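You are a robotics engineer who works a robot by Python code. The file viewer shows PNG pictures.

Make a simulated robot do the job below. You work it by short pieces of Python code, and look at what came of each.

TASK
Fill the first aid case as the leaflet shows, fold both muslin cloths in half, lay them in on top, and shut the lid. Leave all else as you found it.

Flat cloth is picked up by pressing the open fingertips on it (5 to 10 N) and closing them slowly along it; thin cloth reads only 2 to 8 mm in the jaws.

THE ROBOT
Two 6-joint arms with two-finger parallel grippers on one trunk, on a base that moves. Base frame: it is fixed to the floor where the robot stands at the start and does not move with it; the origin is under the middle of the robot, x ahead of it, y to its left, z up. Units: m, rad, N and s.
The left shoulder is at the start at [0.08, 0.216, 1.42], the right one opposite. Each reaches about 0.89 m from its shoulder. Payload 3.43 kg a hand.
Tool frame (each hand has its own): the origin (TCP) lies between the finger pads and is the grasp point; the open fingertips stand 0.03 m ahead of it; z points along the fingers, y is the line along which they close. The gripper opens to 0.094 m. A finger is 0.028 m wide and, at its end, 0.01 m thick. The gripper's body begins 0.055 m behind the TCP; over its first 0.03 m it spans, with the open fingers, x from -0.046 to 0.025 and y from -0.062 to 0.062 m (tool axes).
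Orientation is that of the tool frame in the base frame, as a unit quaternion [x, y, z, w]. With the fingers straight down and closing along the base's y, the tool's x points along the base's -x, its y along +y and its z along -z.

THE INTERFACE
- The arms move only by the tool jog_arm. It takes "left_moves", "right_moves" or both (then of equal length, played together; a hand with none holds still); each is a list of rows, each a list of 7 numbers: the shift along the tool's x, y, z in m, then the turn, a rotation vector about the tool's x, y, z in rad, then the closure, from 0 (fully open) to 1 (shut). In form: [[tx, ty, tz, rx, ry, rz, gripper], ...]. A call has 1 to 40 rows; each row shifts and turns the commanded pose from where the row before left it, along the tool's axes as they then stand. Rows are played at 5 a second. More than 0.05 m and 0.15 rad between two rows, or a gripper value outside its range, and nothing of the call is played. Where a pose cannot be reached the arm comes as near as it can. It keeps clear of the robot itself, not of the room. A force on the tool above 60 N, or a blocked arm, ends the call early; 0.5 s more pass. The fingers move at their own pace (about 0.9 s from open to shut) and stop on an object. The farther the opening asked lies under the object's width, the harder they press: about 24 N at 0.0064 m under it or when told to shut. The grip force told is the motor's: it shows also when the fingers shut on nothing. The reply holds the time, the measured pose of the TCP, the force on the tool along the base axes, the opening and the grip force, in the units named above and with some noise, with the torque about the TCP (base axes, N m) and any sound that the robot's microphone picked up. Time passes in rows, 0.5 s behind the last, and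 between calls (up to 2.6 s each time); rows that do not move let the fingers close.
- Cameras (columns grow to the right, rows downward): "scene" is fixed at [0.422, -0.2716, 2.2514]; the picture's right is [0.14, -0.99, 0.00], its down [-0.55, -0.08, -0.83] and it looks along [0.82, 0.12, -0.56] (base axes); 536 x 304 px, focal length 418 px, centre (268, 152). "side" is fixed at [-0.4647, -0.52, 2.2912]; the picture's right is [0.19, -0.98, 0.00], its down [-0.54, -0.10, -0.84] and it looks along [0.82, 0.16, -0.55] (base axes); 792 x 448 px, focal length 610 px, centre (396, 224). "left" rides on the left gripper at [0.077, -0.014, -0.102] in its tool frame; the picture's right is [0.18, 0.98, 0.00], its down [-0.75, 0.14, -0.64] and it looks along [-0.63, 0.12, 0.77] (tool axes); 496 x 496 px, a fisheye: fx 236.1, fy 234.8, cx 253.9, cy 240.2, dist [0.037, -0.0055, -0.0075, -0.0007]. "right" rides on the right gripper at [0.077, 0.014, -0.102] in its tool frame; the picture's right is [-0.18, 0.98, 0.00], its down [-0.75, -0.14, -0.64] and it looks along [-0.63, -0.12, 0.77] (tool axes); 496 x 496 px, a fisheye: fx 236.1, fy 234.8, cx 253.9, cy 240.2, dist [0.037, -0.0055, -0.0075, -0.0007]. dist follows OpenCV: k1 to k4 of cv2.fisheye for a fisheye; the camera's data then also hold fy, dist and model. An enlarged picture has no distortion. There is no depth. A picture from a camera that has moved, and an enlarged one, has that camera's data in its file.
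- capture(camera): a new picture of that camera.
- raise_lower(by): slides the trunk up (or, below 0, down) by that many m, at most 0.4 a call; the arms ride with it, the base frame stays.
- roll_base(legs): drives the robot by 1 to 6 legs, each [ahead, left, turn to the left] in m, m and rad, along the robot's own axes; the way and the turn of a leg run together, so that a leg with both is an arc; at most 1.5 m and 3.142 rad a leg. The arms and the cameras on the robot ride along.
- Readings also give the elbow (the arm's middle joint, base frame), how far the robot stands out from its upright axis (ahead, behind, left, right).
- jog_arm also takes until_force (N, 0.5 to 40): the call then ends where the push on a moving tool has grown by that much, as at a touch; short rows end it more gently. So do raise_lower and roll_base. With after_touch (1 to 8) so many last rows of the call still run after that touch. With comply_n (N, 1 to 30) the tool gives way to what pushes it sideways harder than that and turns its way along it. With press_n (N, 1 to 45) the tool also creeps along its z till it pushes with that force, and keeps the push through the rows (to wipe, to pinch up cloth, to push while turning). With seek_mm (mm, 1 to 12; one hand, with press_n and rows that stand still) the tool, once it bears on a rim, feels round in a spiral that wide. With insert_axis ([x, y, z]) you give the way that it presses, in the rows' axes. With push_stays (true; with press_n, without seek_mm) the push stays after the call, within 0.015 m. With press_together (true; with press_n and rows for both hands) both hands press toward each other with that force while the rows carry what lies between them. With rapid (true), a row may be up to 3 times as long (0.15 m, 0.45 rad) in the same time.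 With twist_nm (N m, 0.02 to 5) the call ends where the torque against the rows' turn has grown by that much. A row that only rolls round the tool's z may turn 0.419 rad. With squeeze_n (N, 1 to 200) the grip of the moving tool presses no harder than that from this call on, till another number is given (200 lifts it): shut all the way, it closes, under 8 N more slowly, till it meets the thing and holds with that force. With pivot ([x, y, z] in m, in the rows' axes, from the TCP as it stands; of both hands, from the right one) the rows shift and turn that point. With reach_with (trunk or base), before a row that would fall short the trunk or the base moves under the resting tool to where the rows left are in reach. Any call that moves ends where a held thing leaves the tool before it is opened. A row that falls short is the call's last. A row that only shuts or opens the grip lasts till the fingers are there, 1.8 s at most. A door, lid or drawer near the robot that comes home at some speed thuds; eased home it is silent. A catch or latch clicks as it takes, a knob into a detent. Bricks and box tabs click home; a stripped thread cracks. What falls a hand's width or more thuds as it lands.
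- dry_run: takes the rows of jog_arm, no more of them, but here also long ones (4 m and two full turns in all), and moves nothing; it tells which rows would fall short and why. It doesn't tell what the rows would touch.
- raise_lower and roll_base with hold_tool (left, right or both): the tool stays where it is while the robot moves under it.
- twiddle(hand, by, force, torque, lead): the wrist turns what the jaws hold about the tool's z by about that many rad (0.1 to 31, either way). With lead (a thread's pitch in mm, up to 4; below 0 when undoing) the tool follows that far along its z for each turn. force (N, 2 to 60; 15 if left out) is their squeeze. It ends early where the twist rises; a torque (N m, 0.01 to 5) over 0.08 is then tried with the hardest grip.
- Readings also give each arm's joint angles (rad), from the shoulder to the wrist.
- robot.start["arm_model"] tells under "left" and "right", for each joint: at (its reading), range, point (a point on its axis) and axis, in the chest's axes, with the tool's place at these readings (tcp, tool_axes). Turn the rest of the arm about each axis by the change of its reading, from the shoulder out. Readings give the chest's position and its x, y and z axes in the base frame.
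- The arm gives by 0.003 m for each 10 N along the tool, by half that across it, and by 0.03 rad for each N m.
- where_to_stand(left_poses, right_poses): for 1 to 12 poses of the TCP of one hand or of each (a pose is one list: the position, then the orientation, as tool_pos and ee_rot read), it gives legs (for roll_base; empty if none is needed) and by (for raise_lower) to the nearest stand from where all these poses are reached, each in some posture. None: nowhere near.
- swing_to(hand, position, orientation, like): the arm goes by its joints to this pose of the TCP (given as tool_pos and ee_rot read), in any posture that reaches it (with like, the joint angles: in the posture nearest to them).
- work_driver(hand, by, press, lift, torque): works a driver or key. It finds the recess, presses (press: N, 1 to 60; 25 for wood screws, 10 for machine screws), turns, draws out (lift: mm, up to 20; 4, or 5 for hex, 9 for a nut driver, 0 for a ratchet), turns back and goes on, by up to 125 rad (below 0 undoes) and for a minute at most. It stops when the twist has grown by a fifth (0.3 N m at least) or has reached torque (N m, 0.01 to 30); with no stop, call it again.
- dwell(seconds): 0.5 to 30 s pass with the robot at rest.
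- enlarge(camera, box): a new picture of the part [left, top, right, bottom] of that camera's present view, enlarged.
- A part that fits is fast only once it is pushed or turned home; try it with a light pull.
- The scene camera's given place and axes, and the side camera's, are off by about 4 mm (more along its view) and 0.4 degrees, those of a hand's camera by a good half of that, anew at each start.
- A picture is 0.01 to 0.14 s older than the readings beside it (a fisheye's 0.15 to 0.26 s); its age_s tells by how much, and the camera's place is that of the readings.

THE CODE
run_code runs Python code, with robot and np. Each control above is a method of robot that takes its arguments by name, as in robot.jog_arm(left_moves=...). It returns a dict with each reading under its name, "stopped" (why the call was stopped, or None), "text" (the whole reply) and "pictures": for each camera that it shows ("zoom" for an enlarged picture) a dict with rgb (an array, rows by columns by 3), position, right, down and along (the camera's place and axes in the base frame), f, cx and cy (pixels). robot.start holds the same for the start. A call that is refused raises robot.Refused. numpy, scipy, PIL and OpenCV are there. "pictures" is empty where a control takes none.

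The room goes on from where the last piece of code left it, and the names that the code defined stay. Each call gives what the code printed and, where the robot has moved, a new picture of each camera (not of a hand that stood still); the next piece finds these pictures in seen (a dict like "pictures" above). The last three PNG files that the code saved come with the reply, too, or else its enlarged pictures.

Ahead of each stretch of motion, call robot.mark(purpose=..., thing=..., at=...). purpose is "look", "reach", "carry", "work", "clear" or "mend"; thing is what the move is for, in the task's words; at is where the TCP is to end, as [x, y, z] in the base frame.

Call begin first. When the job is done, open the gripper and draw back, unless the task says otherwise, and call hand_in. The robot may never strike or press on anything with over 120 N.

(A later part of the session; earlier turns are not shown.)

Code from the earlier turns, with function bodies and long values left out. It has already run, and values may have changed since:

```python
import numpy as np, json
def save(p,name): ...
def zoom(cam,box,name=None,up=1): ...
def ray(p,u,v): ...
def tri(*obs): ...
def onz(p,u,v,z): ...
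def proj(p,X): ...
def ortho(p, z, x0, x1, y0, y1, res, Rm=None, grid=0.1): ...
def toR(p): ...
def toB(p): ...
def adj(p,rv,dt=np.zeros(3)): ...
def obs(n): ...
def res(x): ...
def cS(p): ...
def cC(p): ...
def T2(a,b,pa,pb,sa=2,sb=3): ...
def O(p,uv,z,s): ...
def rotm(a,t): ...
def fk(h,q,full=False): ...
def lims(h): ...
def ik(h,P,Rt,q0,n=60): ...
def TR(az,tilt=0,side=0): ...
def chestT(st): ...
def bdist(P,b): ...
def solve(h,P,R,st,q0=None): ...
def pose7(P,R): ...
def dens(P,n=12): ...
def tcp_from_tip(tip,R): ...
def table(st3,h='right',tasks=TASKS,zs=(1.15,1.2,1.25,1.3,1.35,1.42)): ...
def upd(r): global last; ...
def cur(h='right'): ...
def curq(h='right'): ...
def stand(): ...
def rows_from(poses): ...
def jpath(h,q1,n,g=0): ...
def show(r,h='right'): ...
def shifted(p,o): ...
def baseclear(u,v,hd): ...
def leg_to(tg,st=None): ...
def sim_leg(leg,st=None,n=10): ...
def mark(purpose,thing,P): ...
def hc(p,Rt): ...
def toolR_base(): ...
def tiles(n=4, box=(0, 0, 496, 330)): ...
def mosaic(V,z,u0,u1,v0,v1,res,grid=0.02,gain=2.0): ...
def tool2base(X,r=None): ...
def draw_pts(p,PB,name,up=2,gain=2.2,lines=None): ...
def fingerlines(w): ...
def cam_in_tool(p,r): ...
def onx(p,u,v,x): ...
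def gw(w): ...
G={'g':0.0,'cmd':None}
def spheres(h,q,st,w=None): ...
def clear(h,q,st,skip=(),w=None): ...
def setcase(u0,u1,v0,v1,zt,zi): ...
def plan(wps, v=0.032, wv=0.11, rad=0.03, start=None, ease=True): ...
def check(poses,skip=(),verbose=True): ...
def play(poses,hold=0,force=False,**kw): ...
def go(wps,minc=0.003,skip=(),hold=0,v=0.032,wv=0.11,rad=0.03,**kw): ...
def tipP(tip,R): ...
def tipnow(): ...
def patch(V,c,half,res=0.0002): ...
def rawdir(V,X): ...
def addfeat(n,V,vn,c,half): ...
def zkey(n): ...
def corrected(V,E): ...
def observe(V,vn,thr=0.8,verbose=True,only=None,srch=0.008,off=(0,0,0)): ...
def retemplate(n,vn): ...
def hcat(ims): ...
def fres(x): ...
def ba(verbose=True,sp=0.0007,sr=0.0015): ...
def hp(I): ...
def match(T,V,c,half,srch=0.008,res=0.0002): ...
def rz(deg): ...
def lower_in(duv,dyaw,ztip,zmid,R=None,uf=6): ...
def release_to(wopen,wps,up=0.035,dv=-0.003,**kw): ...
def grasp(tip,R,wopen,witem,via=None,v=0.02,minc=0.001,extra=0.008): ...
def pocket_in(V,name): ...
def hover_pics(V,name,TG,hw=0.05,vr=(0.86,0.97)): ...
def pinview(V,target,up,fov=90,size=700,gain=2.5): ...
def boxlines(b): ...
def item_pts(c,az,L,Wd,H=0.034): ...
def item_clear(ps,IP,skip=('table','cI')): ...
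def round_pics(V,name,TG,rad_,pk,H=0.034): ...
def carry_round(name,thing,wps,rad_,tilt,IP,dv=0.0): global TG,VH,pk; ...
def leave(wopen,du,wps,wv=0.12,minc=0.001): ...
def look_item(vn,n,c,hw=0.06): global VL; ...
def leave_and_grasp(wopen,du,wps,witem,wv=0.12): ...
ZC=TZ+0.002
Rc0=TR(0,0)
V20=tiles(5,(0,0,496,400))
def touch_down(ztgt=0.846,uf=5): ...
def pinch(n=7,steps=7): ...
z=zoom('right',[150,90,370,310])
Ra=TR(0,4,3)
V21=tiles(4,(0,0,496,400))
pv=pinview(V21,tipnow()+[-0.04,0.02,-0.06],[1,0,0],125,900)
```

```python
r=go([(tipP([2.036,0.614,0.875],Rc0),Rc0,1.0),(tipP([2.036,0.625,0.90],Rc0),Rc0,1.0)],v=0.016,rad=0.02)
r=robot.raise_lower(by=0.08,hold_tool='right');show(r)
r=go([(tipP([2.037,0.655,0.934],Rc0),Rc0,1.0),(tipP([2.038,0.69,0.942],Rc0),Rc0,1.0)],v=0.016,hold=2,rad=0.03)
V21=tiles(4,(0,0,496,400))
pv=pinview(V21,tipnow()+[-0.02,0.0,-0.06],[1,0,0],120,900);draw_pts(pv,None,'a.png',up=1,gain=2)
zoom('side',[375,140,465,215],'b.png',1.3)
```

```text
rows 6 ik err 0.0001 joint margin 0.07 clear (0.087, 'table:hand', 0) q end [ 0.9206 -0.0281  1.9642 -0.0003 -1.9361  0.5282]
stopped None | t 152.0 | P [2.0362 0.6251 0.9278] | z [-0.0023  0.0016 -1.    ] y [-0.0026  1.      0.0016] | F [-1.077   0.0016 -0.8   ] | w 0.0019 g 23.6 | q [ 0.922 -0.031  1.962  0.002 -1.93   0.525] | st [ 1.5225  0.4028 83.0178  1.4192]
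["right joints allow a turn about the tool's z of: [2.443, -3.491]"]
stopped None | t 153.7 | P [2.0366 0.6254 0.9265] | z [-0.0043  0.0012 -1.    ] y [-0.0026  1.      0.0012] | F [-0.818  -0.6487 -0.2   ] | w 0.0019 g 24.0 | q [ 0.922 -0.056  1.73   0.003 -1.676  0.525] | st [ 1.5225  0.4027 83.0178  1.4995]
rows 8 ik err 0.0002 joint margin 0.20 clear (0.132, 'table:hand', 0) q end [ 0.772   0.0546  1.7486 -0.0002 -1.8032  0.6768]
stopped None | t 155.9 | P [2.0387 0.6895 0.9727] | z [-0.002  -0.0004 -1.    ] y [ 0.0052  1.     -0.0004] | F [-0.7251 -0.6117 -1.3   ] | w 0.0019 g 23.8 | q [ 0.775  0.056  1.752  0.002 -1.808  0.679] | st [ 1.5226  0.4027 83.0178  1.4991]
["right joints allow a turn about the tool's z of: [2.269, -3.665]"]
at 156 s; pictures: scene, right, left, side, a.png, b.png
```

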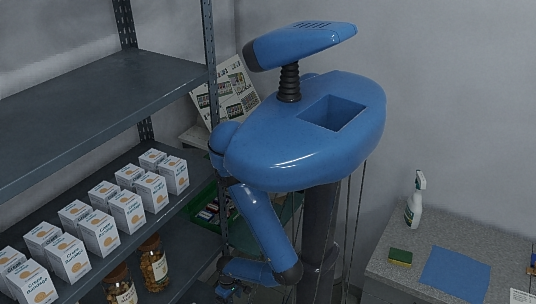

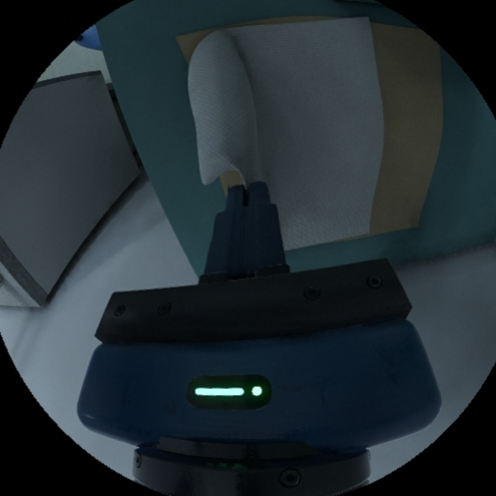

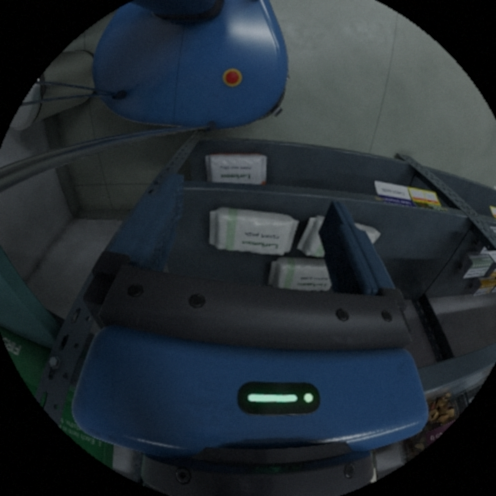

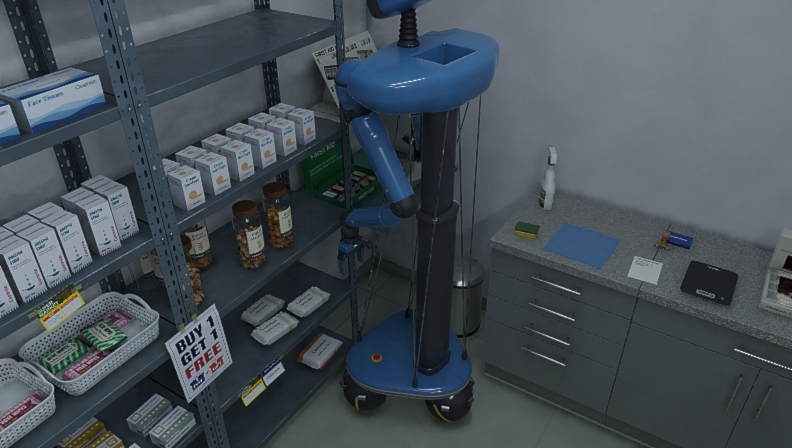

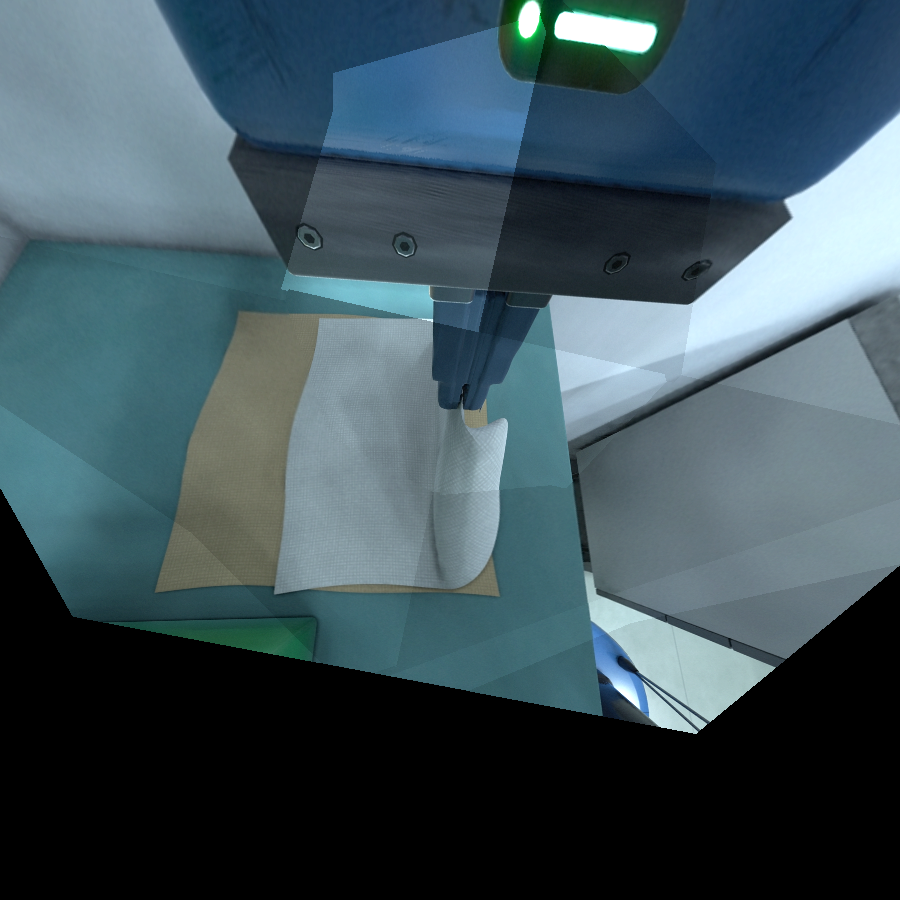

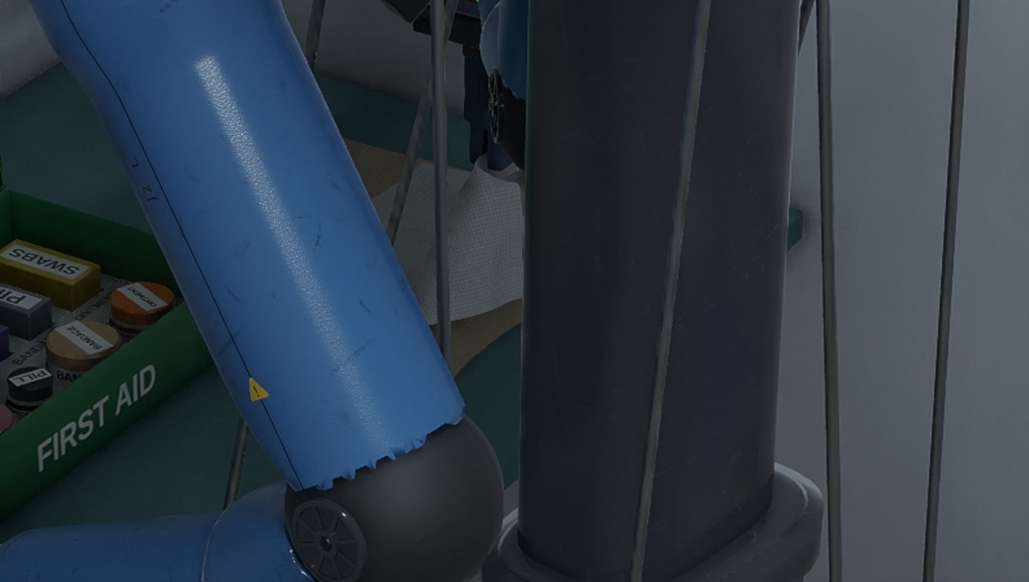

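```python
z=zoom('right',[160,10,340,230]);draw_pts(z,None,'a.png',gain=2)
mosaic(V21,ZC+0.002,1.88,2.22,0.57,0.92,0.00035,grid=0.02,gain=1.8).save('b.png')
zoom('scene',[250,170,310,230],'c.png',2)
```

```text
at 156 s; pictures: a.png, b.png, c.png
```

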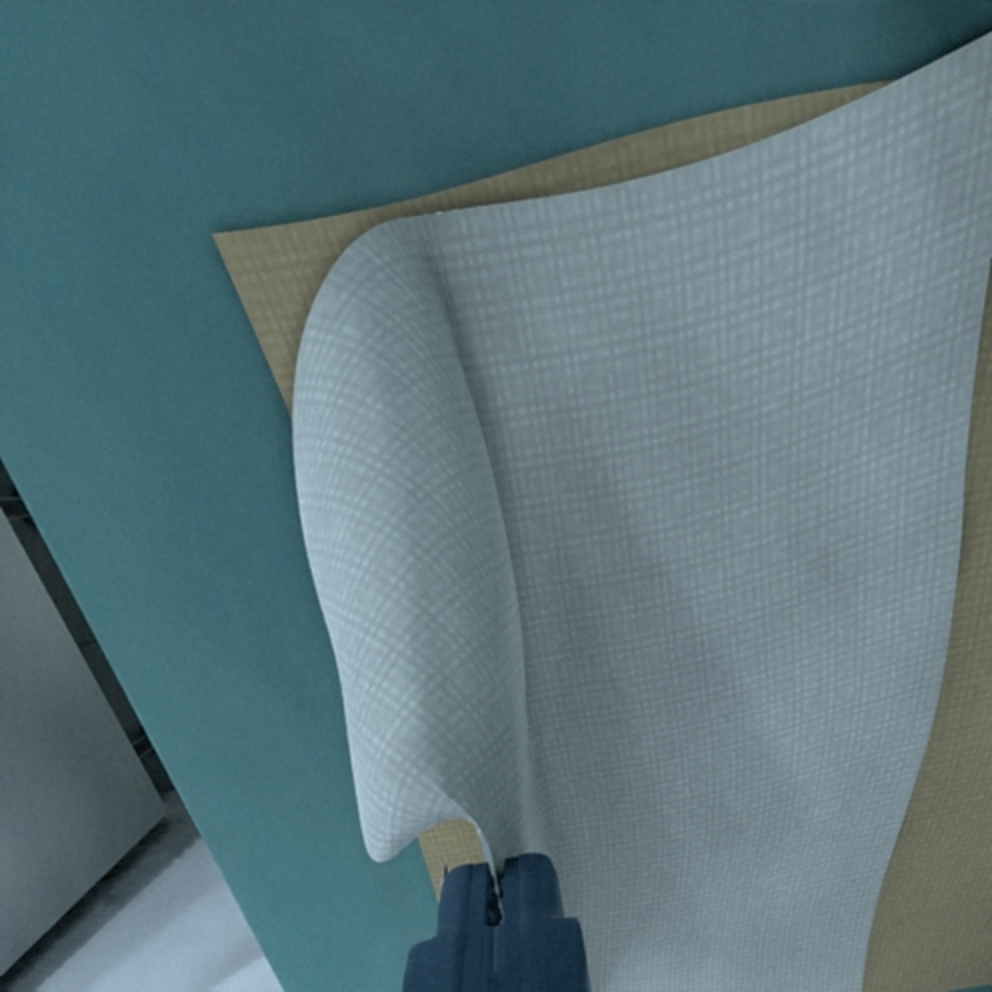

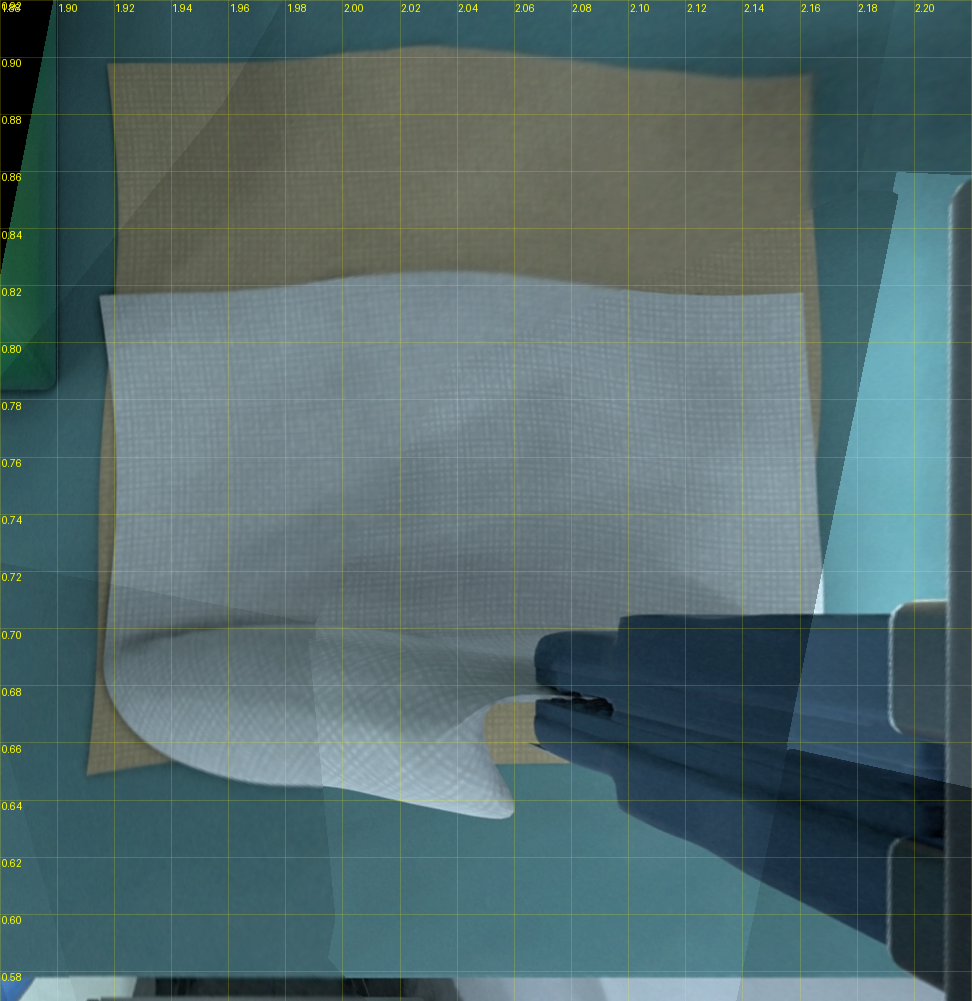

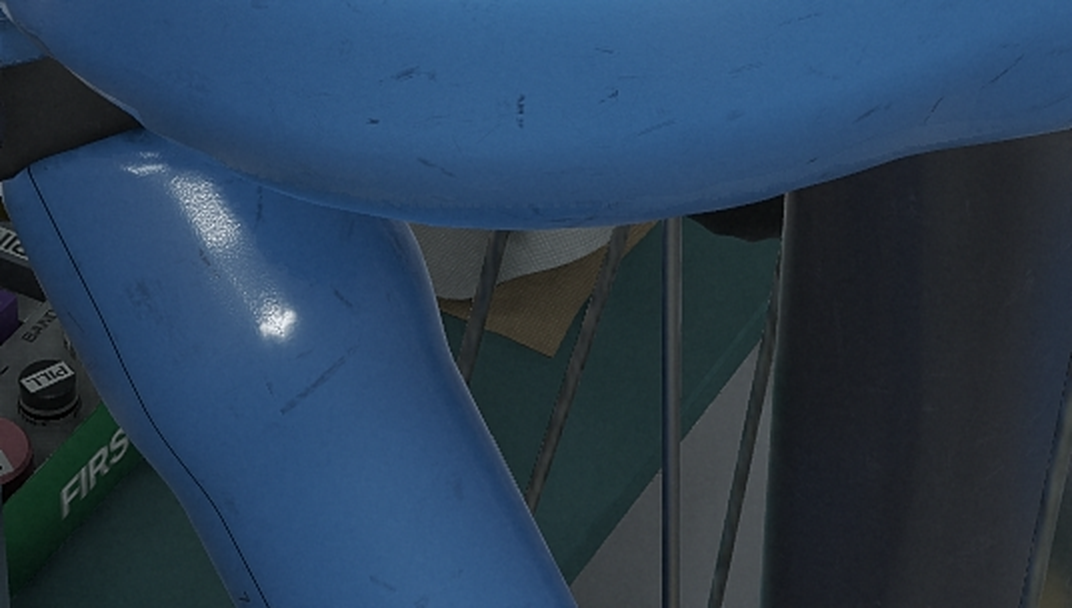

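```python
Ra=TR(0,0,-6);Rb_=TR(0,0,-15);print(Rb_[:,2])
r=go([(tipP([2.038,0.745,0.932],Ra),Ra,1.0),(tipP([2.038,0.783,0.895],Rb_),Rb_,1.0),(tipP([2.038,0.787,0.87],Rb_),Rb_,1.0)],v=0.016,hold=3,rad=0.03)
def cloth_look(gain=1.8,z=None,box=(1.86,2.24,0.56,0.93)):
    global VC
    VC=tiles(4,(0,0,496,400));mosaic(VC,z or ZC+0.004,*box,0.0004,grid=0.02,gain=gain).save('a.png')
cloth_look()
zoom('side',[375,140,465,215],'b.png',1.3)
```

```text
[ 0.     -0.2588 -0.9659]
rows 11 ik err 0.0001 joint margin 0.20 clear (0.059, 'ledge:fore', 8) q end [ 0.5176  0.4175  0.9966 -0.1554 -1.6254  0.9393]
stopped None | t 159.1 | P [2.0378 0.7949 0.8991] | z [-0.0032 -0.257  -0.9664] y [-0.0001  0.9664 -0.257 ] | F [ 0.6125 -0.1866  1.3   ] | w 0.0019 g 24.0 | q [ 0.52   0.415  1.    -0.152 -1.628  0.937] | st [ 1.5226  0.4028 83.0178  1.4991]
["right joints allow a turn about the tool's z of: [1.92, -3.84]"]
at 159 s; pictures: scene, right, side, a.png, b.png
```

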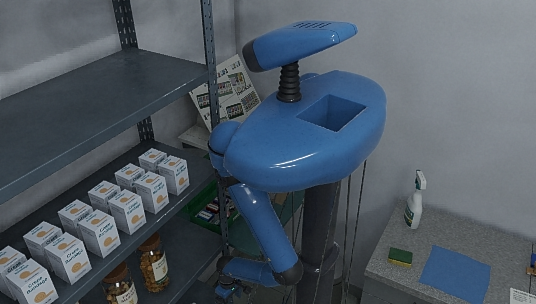

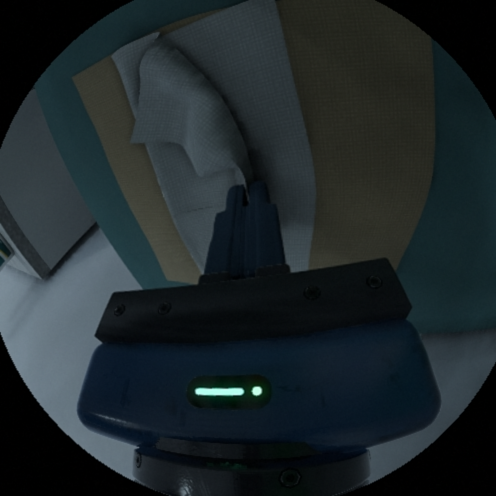

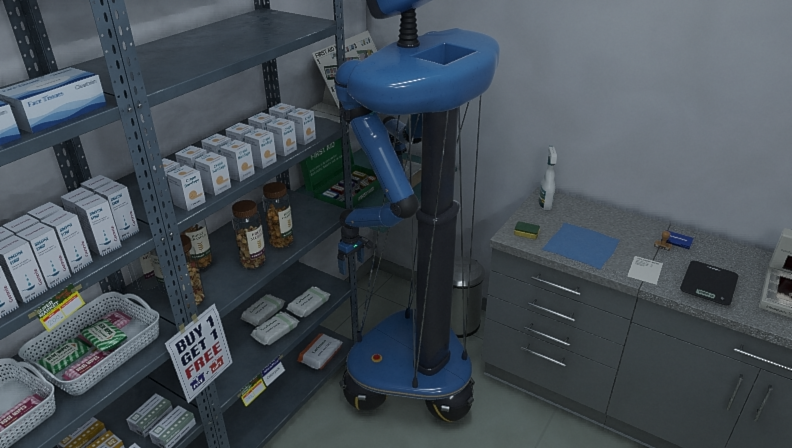

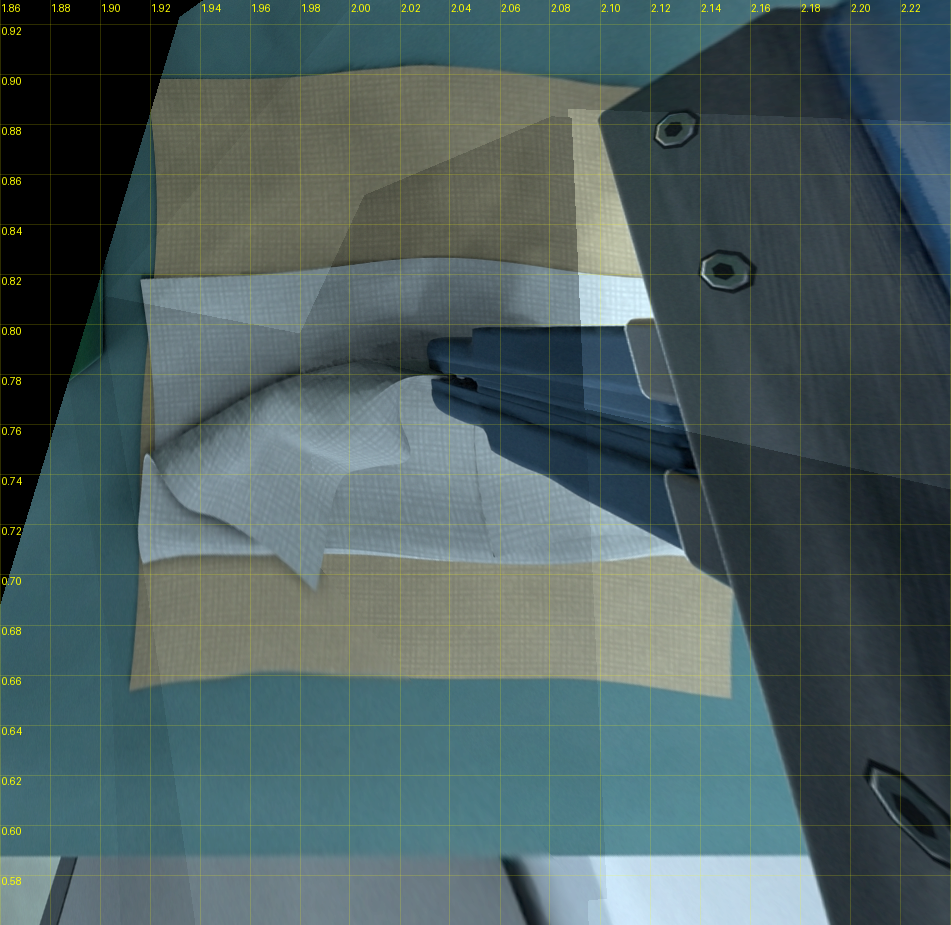

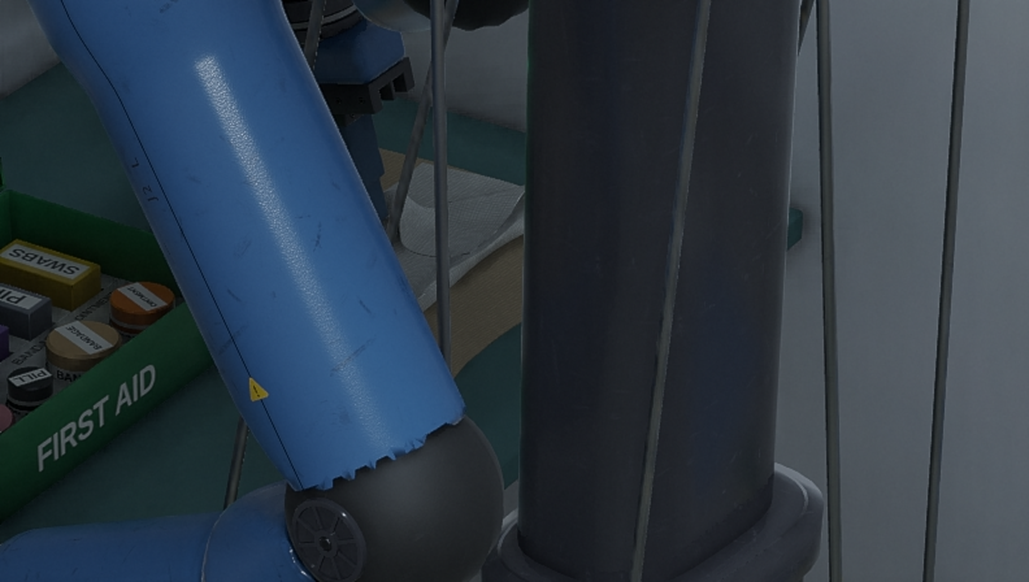

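```python
mark('clear','white muslin cloth',tipP([2.02,0.76,0.95],Rc0))
P,R=cur();g1=gw(0.04);ps=[(P,R,1.0),(P,R,g1)]
ps2=plan([(P+[0,0.008,0.03],R,g1),(tipP([2.03,0.76,0.955],Rc0),Rc0,g1)],start=ps[-1],v=0.025);check(ps2)
r=play(ps+ps2[1:],hold=3)
cloth_look()
z=zoom('right',[120,10,380,270]);draw_pts(z,None,'b.png',gain=2)
zoom('side',[375,140,465,215],'c.png',1.3)
```

```text
rows 7 ik err 0.0001 joint margin 0.19 clear (0.049, 'ledge:fore', 3) q end [ 0.6283  0.1733  1.6431 -0.0004 -1.8164  0.8203]
stopped None | t 161.9 | P [2.0294 0.7602 0.9849] | z [ 0.0036  0.0027 -1.    ] y [-0.0007  1.      0.0027] | F [-0.5369  1.0778 -1.1   ] | w 0.0401 g 0.0 | q [ 0.627  0.171  1.648 -0.002 -1.815  0.82 ] | st [ 1.5227  0.403  83.0178  1.4991]
["right joints allow a turn about the tool's z of: [2.094, -3.84]"]
at 162 s; pictures: scene, right, side, a.png, b.png, c.png
```

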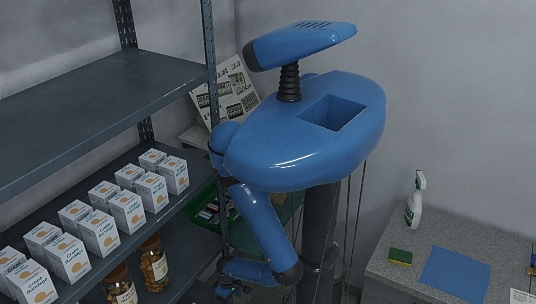

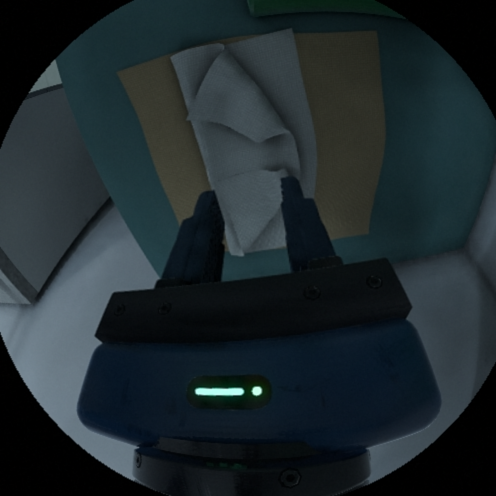

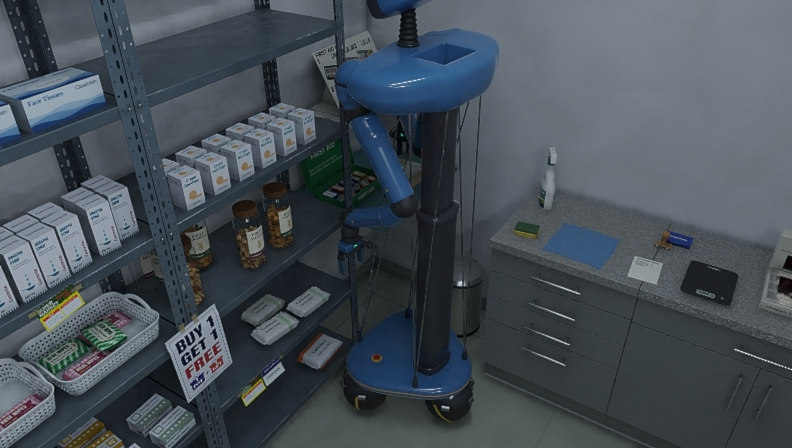

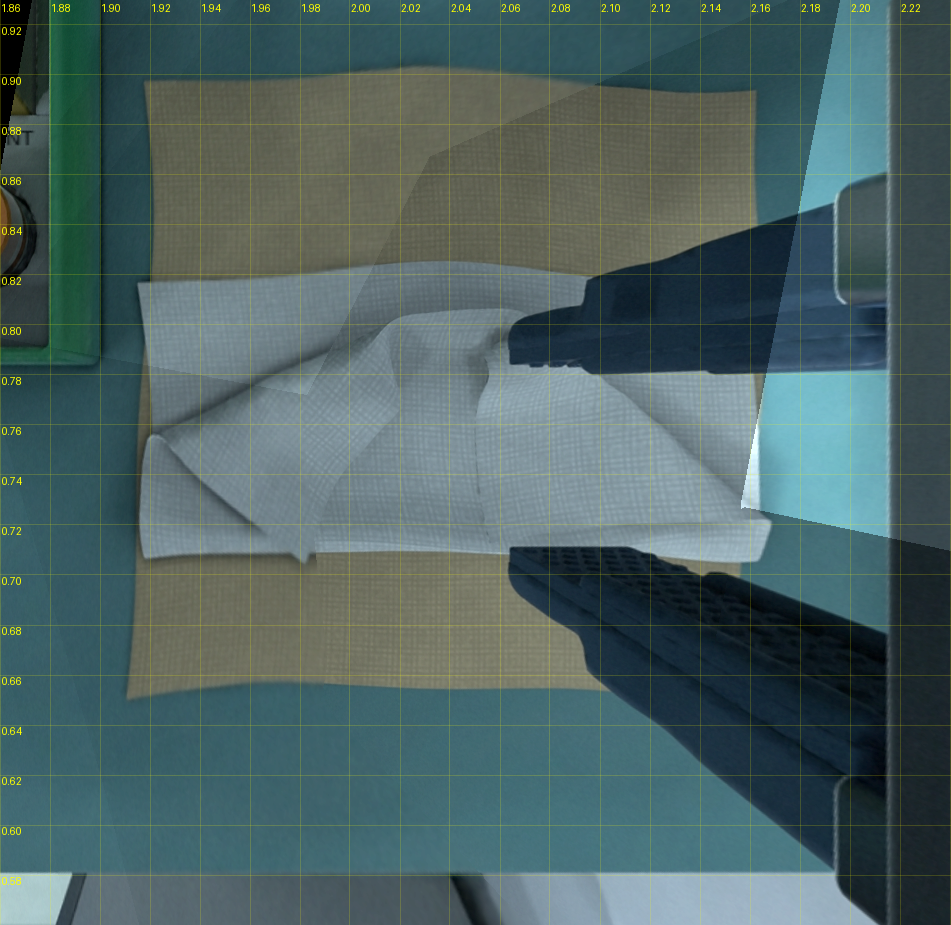

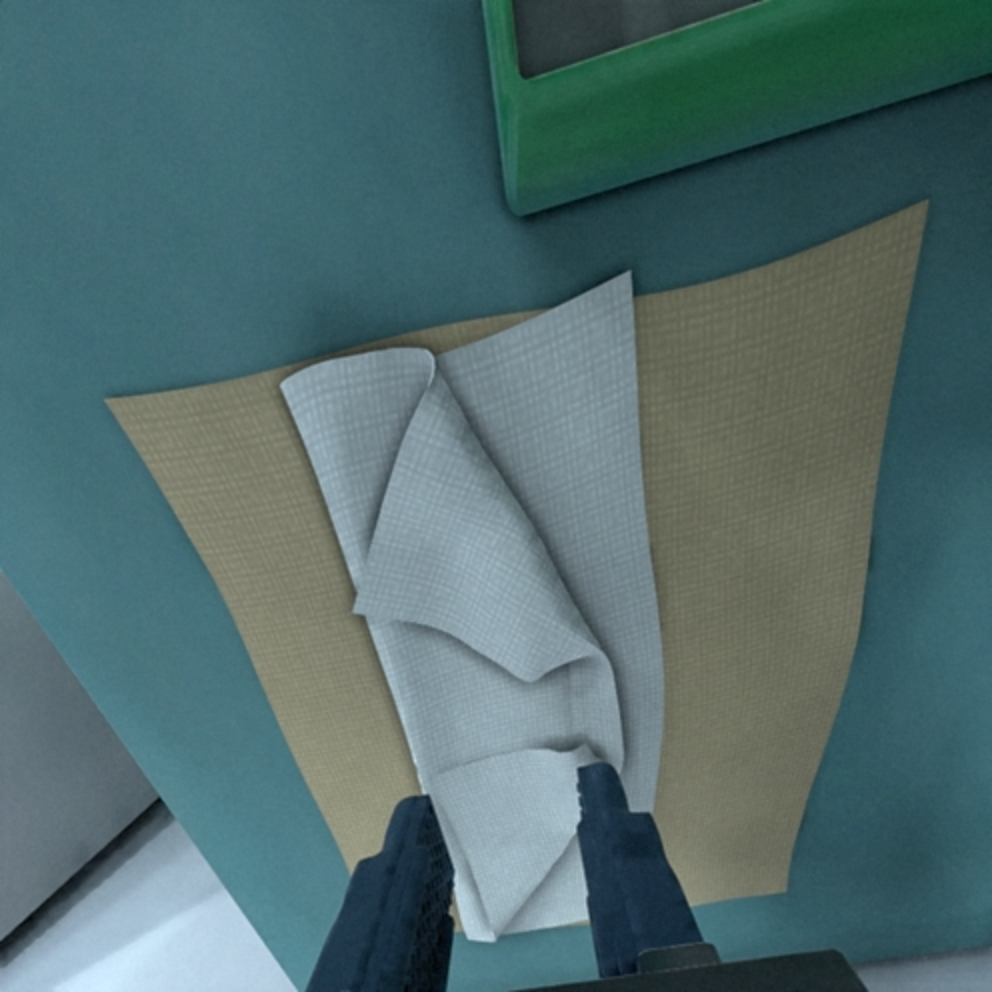

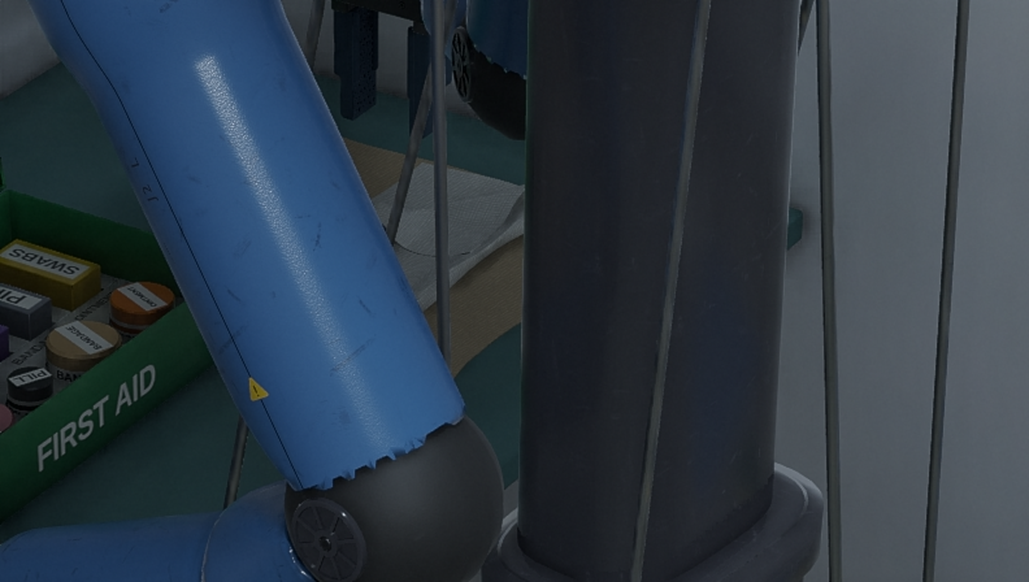

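```python
Rw=TR(98,0);mark('mend','white muslin cloth',tipP([1.976,0.737,0.855],Rw))
r=go([(tipP([1.985,0.742,0.915],TR(70,2)),TR(70,2),gw(0.03)),(tipP([1.976,0.737,0.885],Rw),Rw,gw(0.028))],wv=0.14,hold=2)
cloth_look(z=0.866,box=(1.88,2.12,0.66,0.86))
z=zoom('right',[150,80,370,300]);draw_pts(z,None,'b.png',gain=2)
```

```text
rows 15 ik err 0.0002 joint margin 0.19 clear (0.06, 'cF:finger', 14) q end [ 0.5629  0.0188  1.6126 -0.0001 -1.6316 -0.8245]
stopped None | t 165.4 | P [1.9761 0.7362 0.9154] | z [-0.0027 -0.0007 -1.    ] y [-0.9901 -0.1404  0.0028] | F [-1.1888 -0.2582  0.4   ] | w 0.0281 g 0.0 | q [ 0.565  0.017  1.616  0.002 -1.635 -0.829] | st [ 1.5224  0.4028 83.0178  1.4991]
["right joints allow a turn about the tool's z of: [3.84, -2.094]"]
at 165 s; pictures: scene, right, side, a.png, b.png
```

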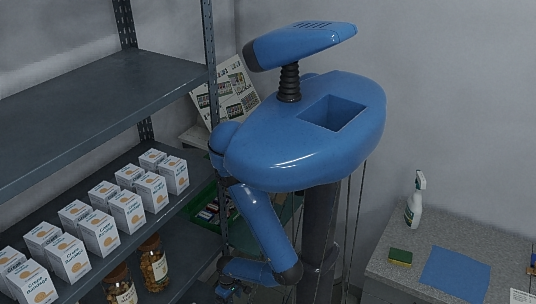

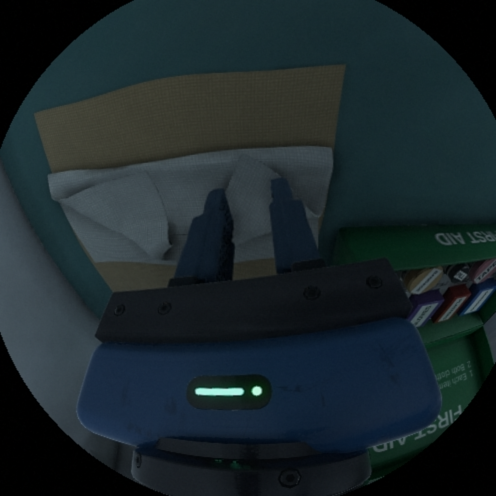

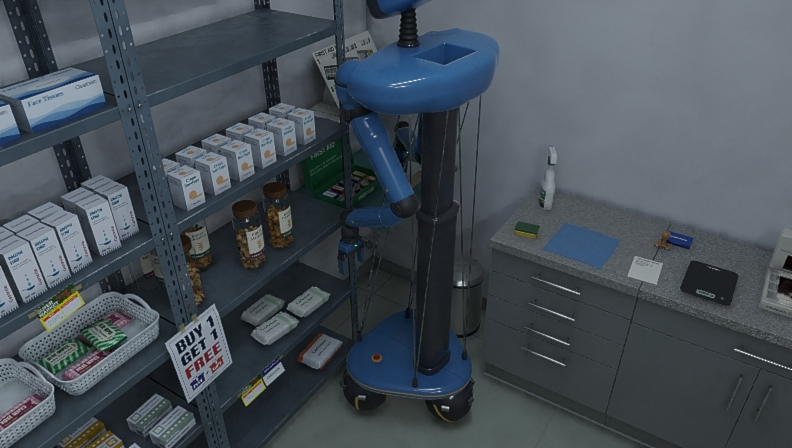

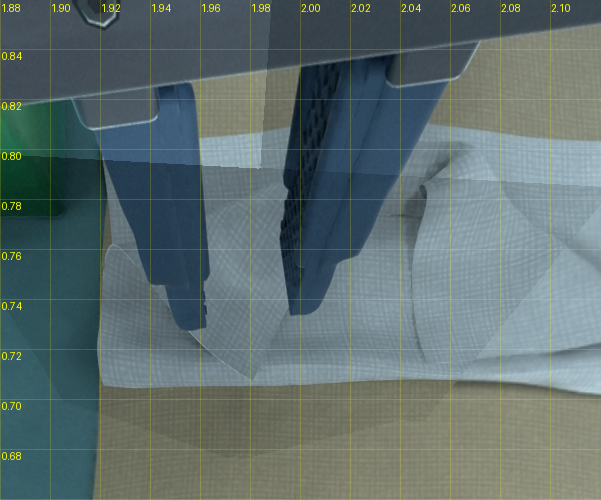

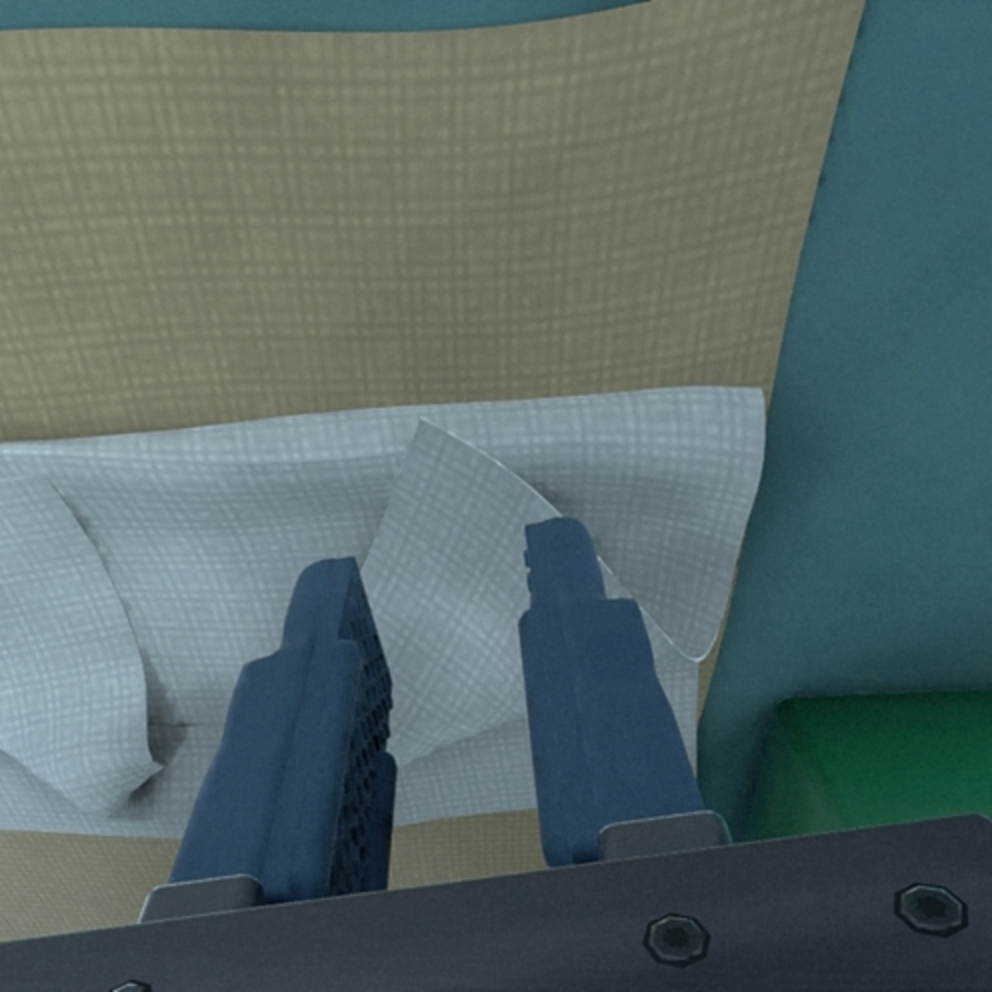

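```python
ps=plan([(tipP([1.9745,0.738,0.862],Rw),Rw,G['g'])],v=0.012,ease=False)
ps+=plan([(tipP([1.9745,0.738,0.849],Rw),Rw,G['g'])],v=0.003,ease=False,start=ps[-1])[1:]
r=play(ps,until_force=5);print(tipnow())
r=pinch(5,6)
r=go([(tipP([1.972,0.745,0.885],Rw),Rw,1.0)],v=0.012,hold=2)
z=zoom('right',[130,60,390,320]);draw_pts(z,None,'b.png',gain=2)
```

```text
stopped stopped in row 7 (right hand): the force on the tool changed by as much as was asked; the commanded pose now lies on the row's line, as far along as the tool got | t 168.0 | P [1.975  0.7391 0.883 ] | z [-0.0027 -0.0007 -1.    ] y [-0.9905 -0.1376  0.0028] | F [-0.8739 -0.7786  2.7   ] | w 0.0281 g 0.1 | q [ 0.559  0.031  1.499  0.002 -1.531 -0.819] | st [ 1.5226  0.4028 83.0178  1.4991]
["right joints allow a turn about the tool's z of: [3.665, -2.094]", "stopped in row 7 (right hand): the force on the tool changed by as much as was asked; the commanded pose now lies on the row's line, as far along as the tool got"]
[1.9749 0.7391 0.853 ]
stopped None | t 171.8 | P [1.9742 0.7386 0.8829] | z [ 0.0055  0.0014 -1.    ] y [-0.9905 -0.1376 -0.0056] | F [-0.9644  0.7999  3.6   ] | w 0.0022 g 24.3 | q [ 0.555  0.026  1.503 -0.002 -1.525 -0.817] | st [ 1.5222  0.4025 83.0178  1.4991]
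["right joints allow a turn about the tool's z of: [3.665, -2.094]"]
tip [1.9744 0.7386 0.8529]
rows 5 ik err 0.0002 joint margin 0.38 clear (0.051, 'cR:hand', 0) q end [ 0.5408  0.0311  1.5985 -0.0002 -1.6297 -0.8024]
stopped None | t 173.3 | P [1.9722 0.7448 0.9137] | z [-0.0055 -0.0014 -1.    ] y [-0.9905 -0.1376  0.0056] | F [-1.4865 -0.592  -0.8   ] | w 0.0022 g 24.3 | q [ 0.543  0.031  1.593  0.002 -1.632 -0.803] | st [ 1.5225  0.4028 83.0178  1.4991]
["right joints allow a turn about the tool's z of: [3.665, -2.094]"]
at 173 s; pictures: scene, right, side, b.png
```

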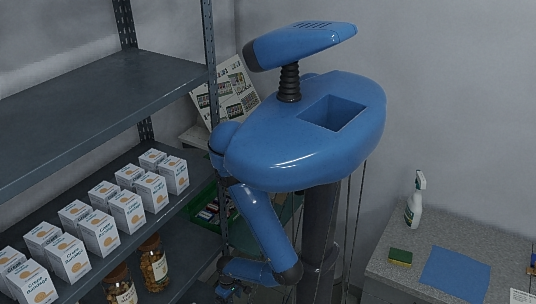

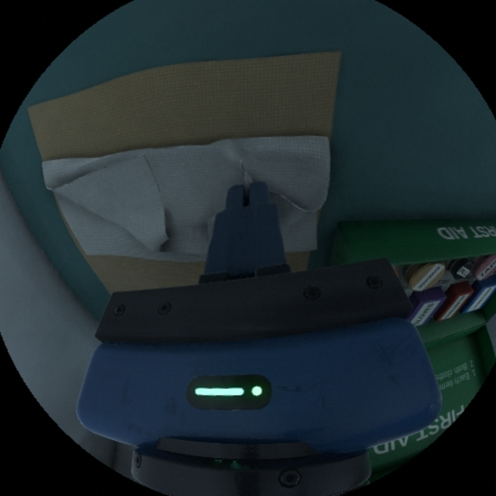

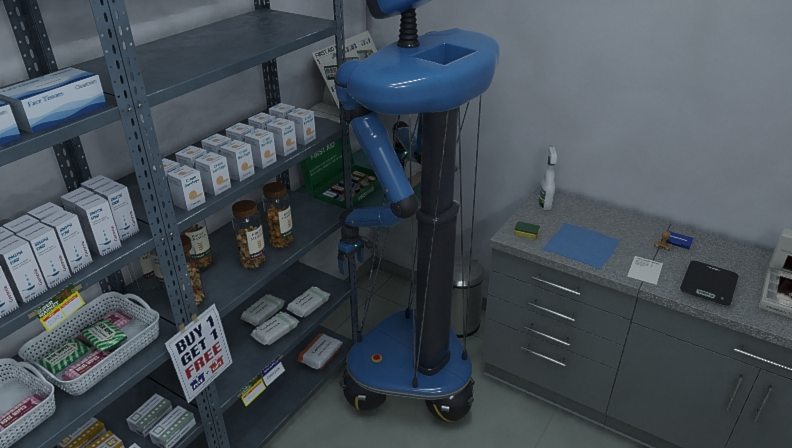

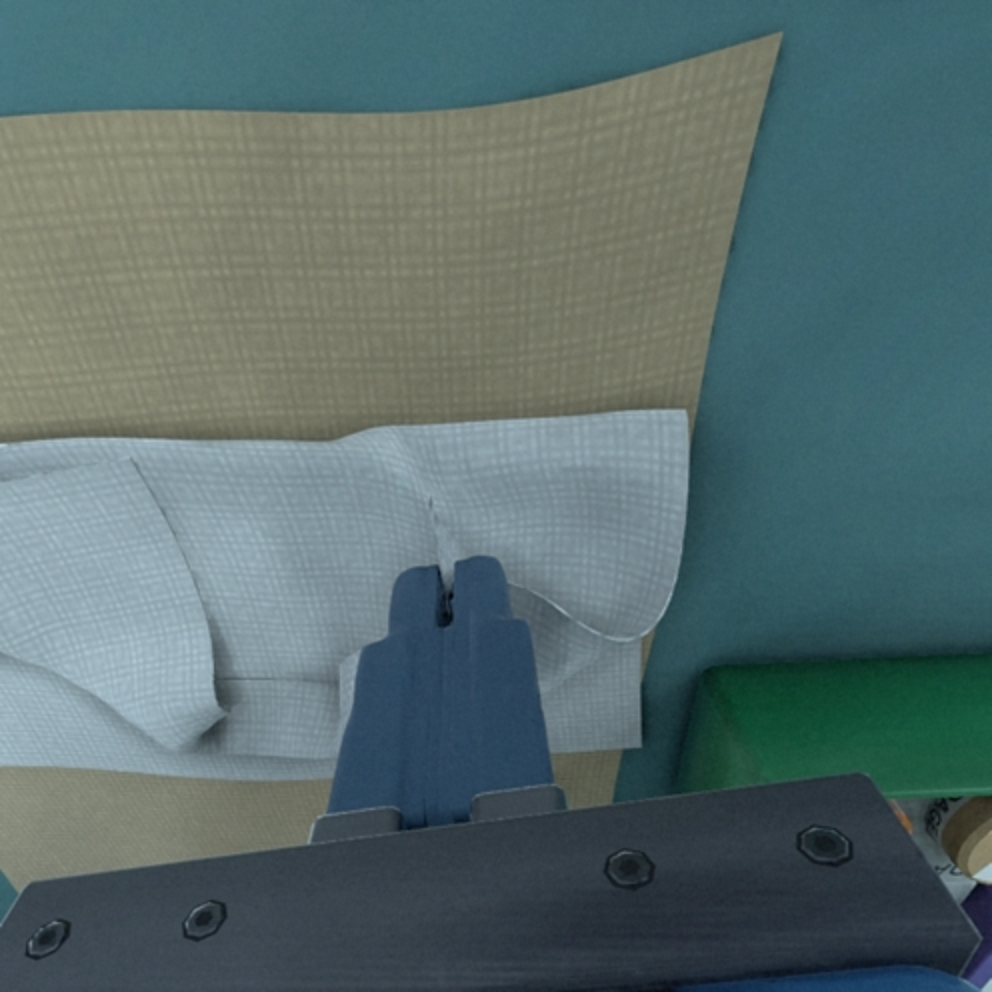

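```python
Ra=TR(112,-8);Rb_=TR(125,-20)
r=go([(tipP([1.96,0.772,0.897],Ra),Ra,1.0),(tipP([1.941,0.792,0.872],Rb_),Rb_,1.0)],v=0.012,wv=0.08,hold=2)
cloth_look(z=0.858,box=(1.88,2.20,0.64,0.90))
z=zoom('right',[130,60,390,320]);draw_pts(z,None,'b.png',gain=2)
```

```text
rows 10 ik err 0.0001 joint margin 0.29 clear (0.016, 'cR:finger', 10) q end [ 0.2322  0.219   1.2765 -0.2874 -1.6947 -0.9721]
stopped None | t 175.8 | P [1.9347 0.8002 0.8995] | z [ 0.1985 -0.2774 -0.94  ] y [-0.8197 -0.5728 -0.004 ] | F [ 1.8005 -0.467   0.2   ] | w 0.0022 g 24.0 | q [ 0.23   0.215  1.281 -0.288 -1.691 -0.97 ] | st [ 1.5225  0.4028 83.0178  1.4991]
["right joints allow a turn about the tool's z of: [3.84, -1.92]"]
at 176 s; pictures: scene, right, side, a.png, b.png
```

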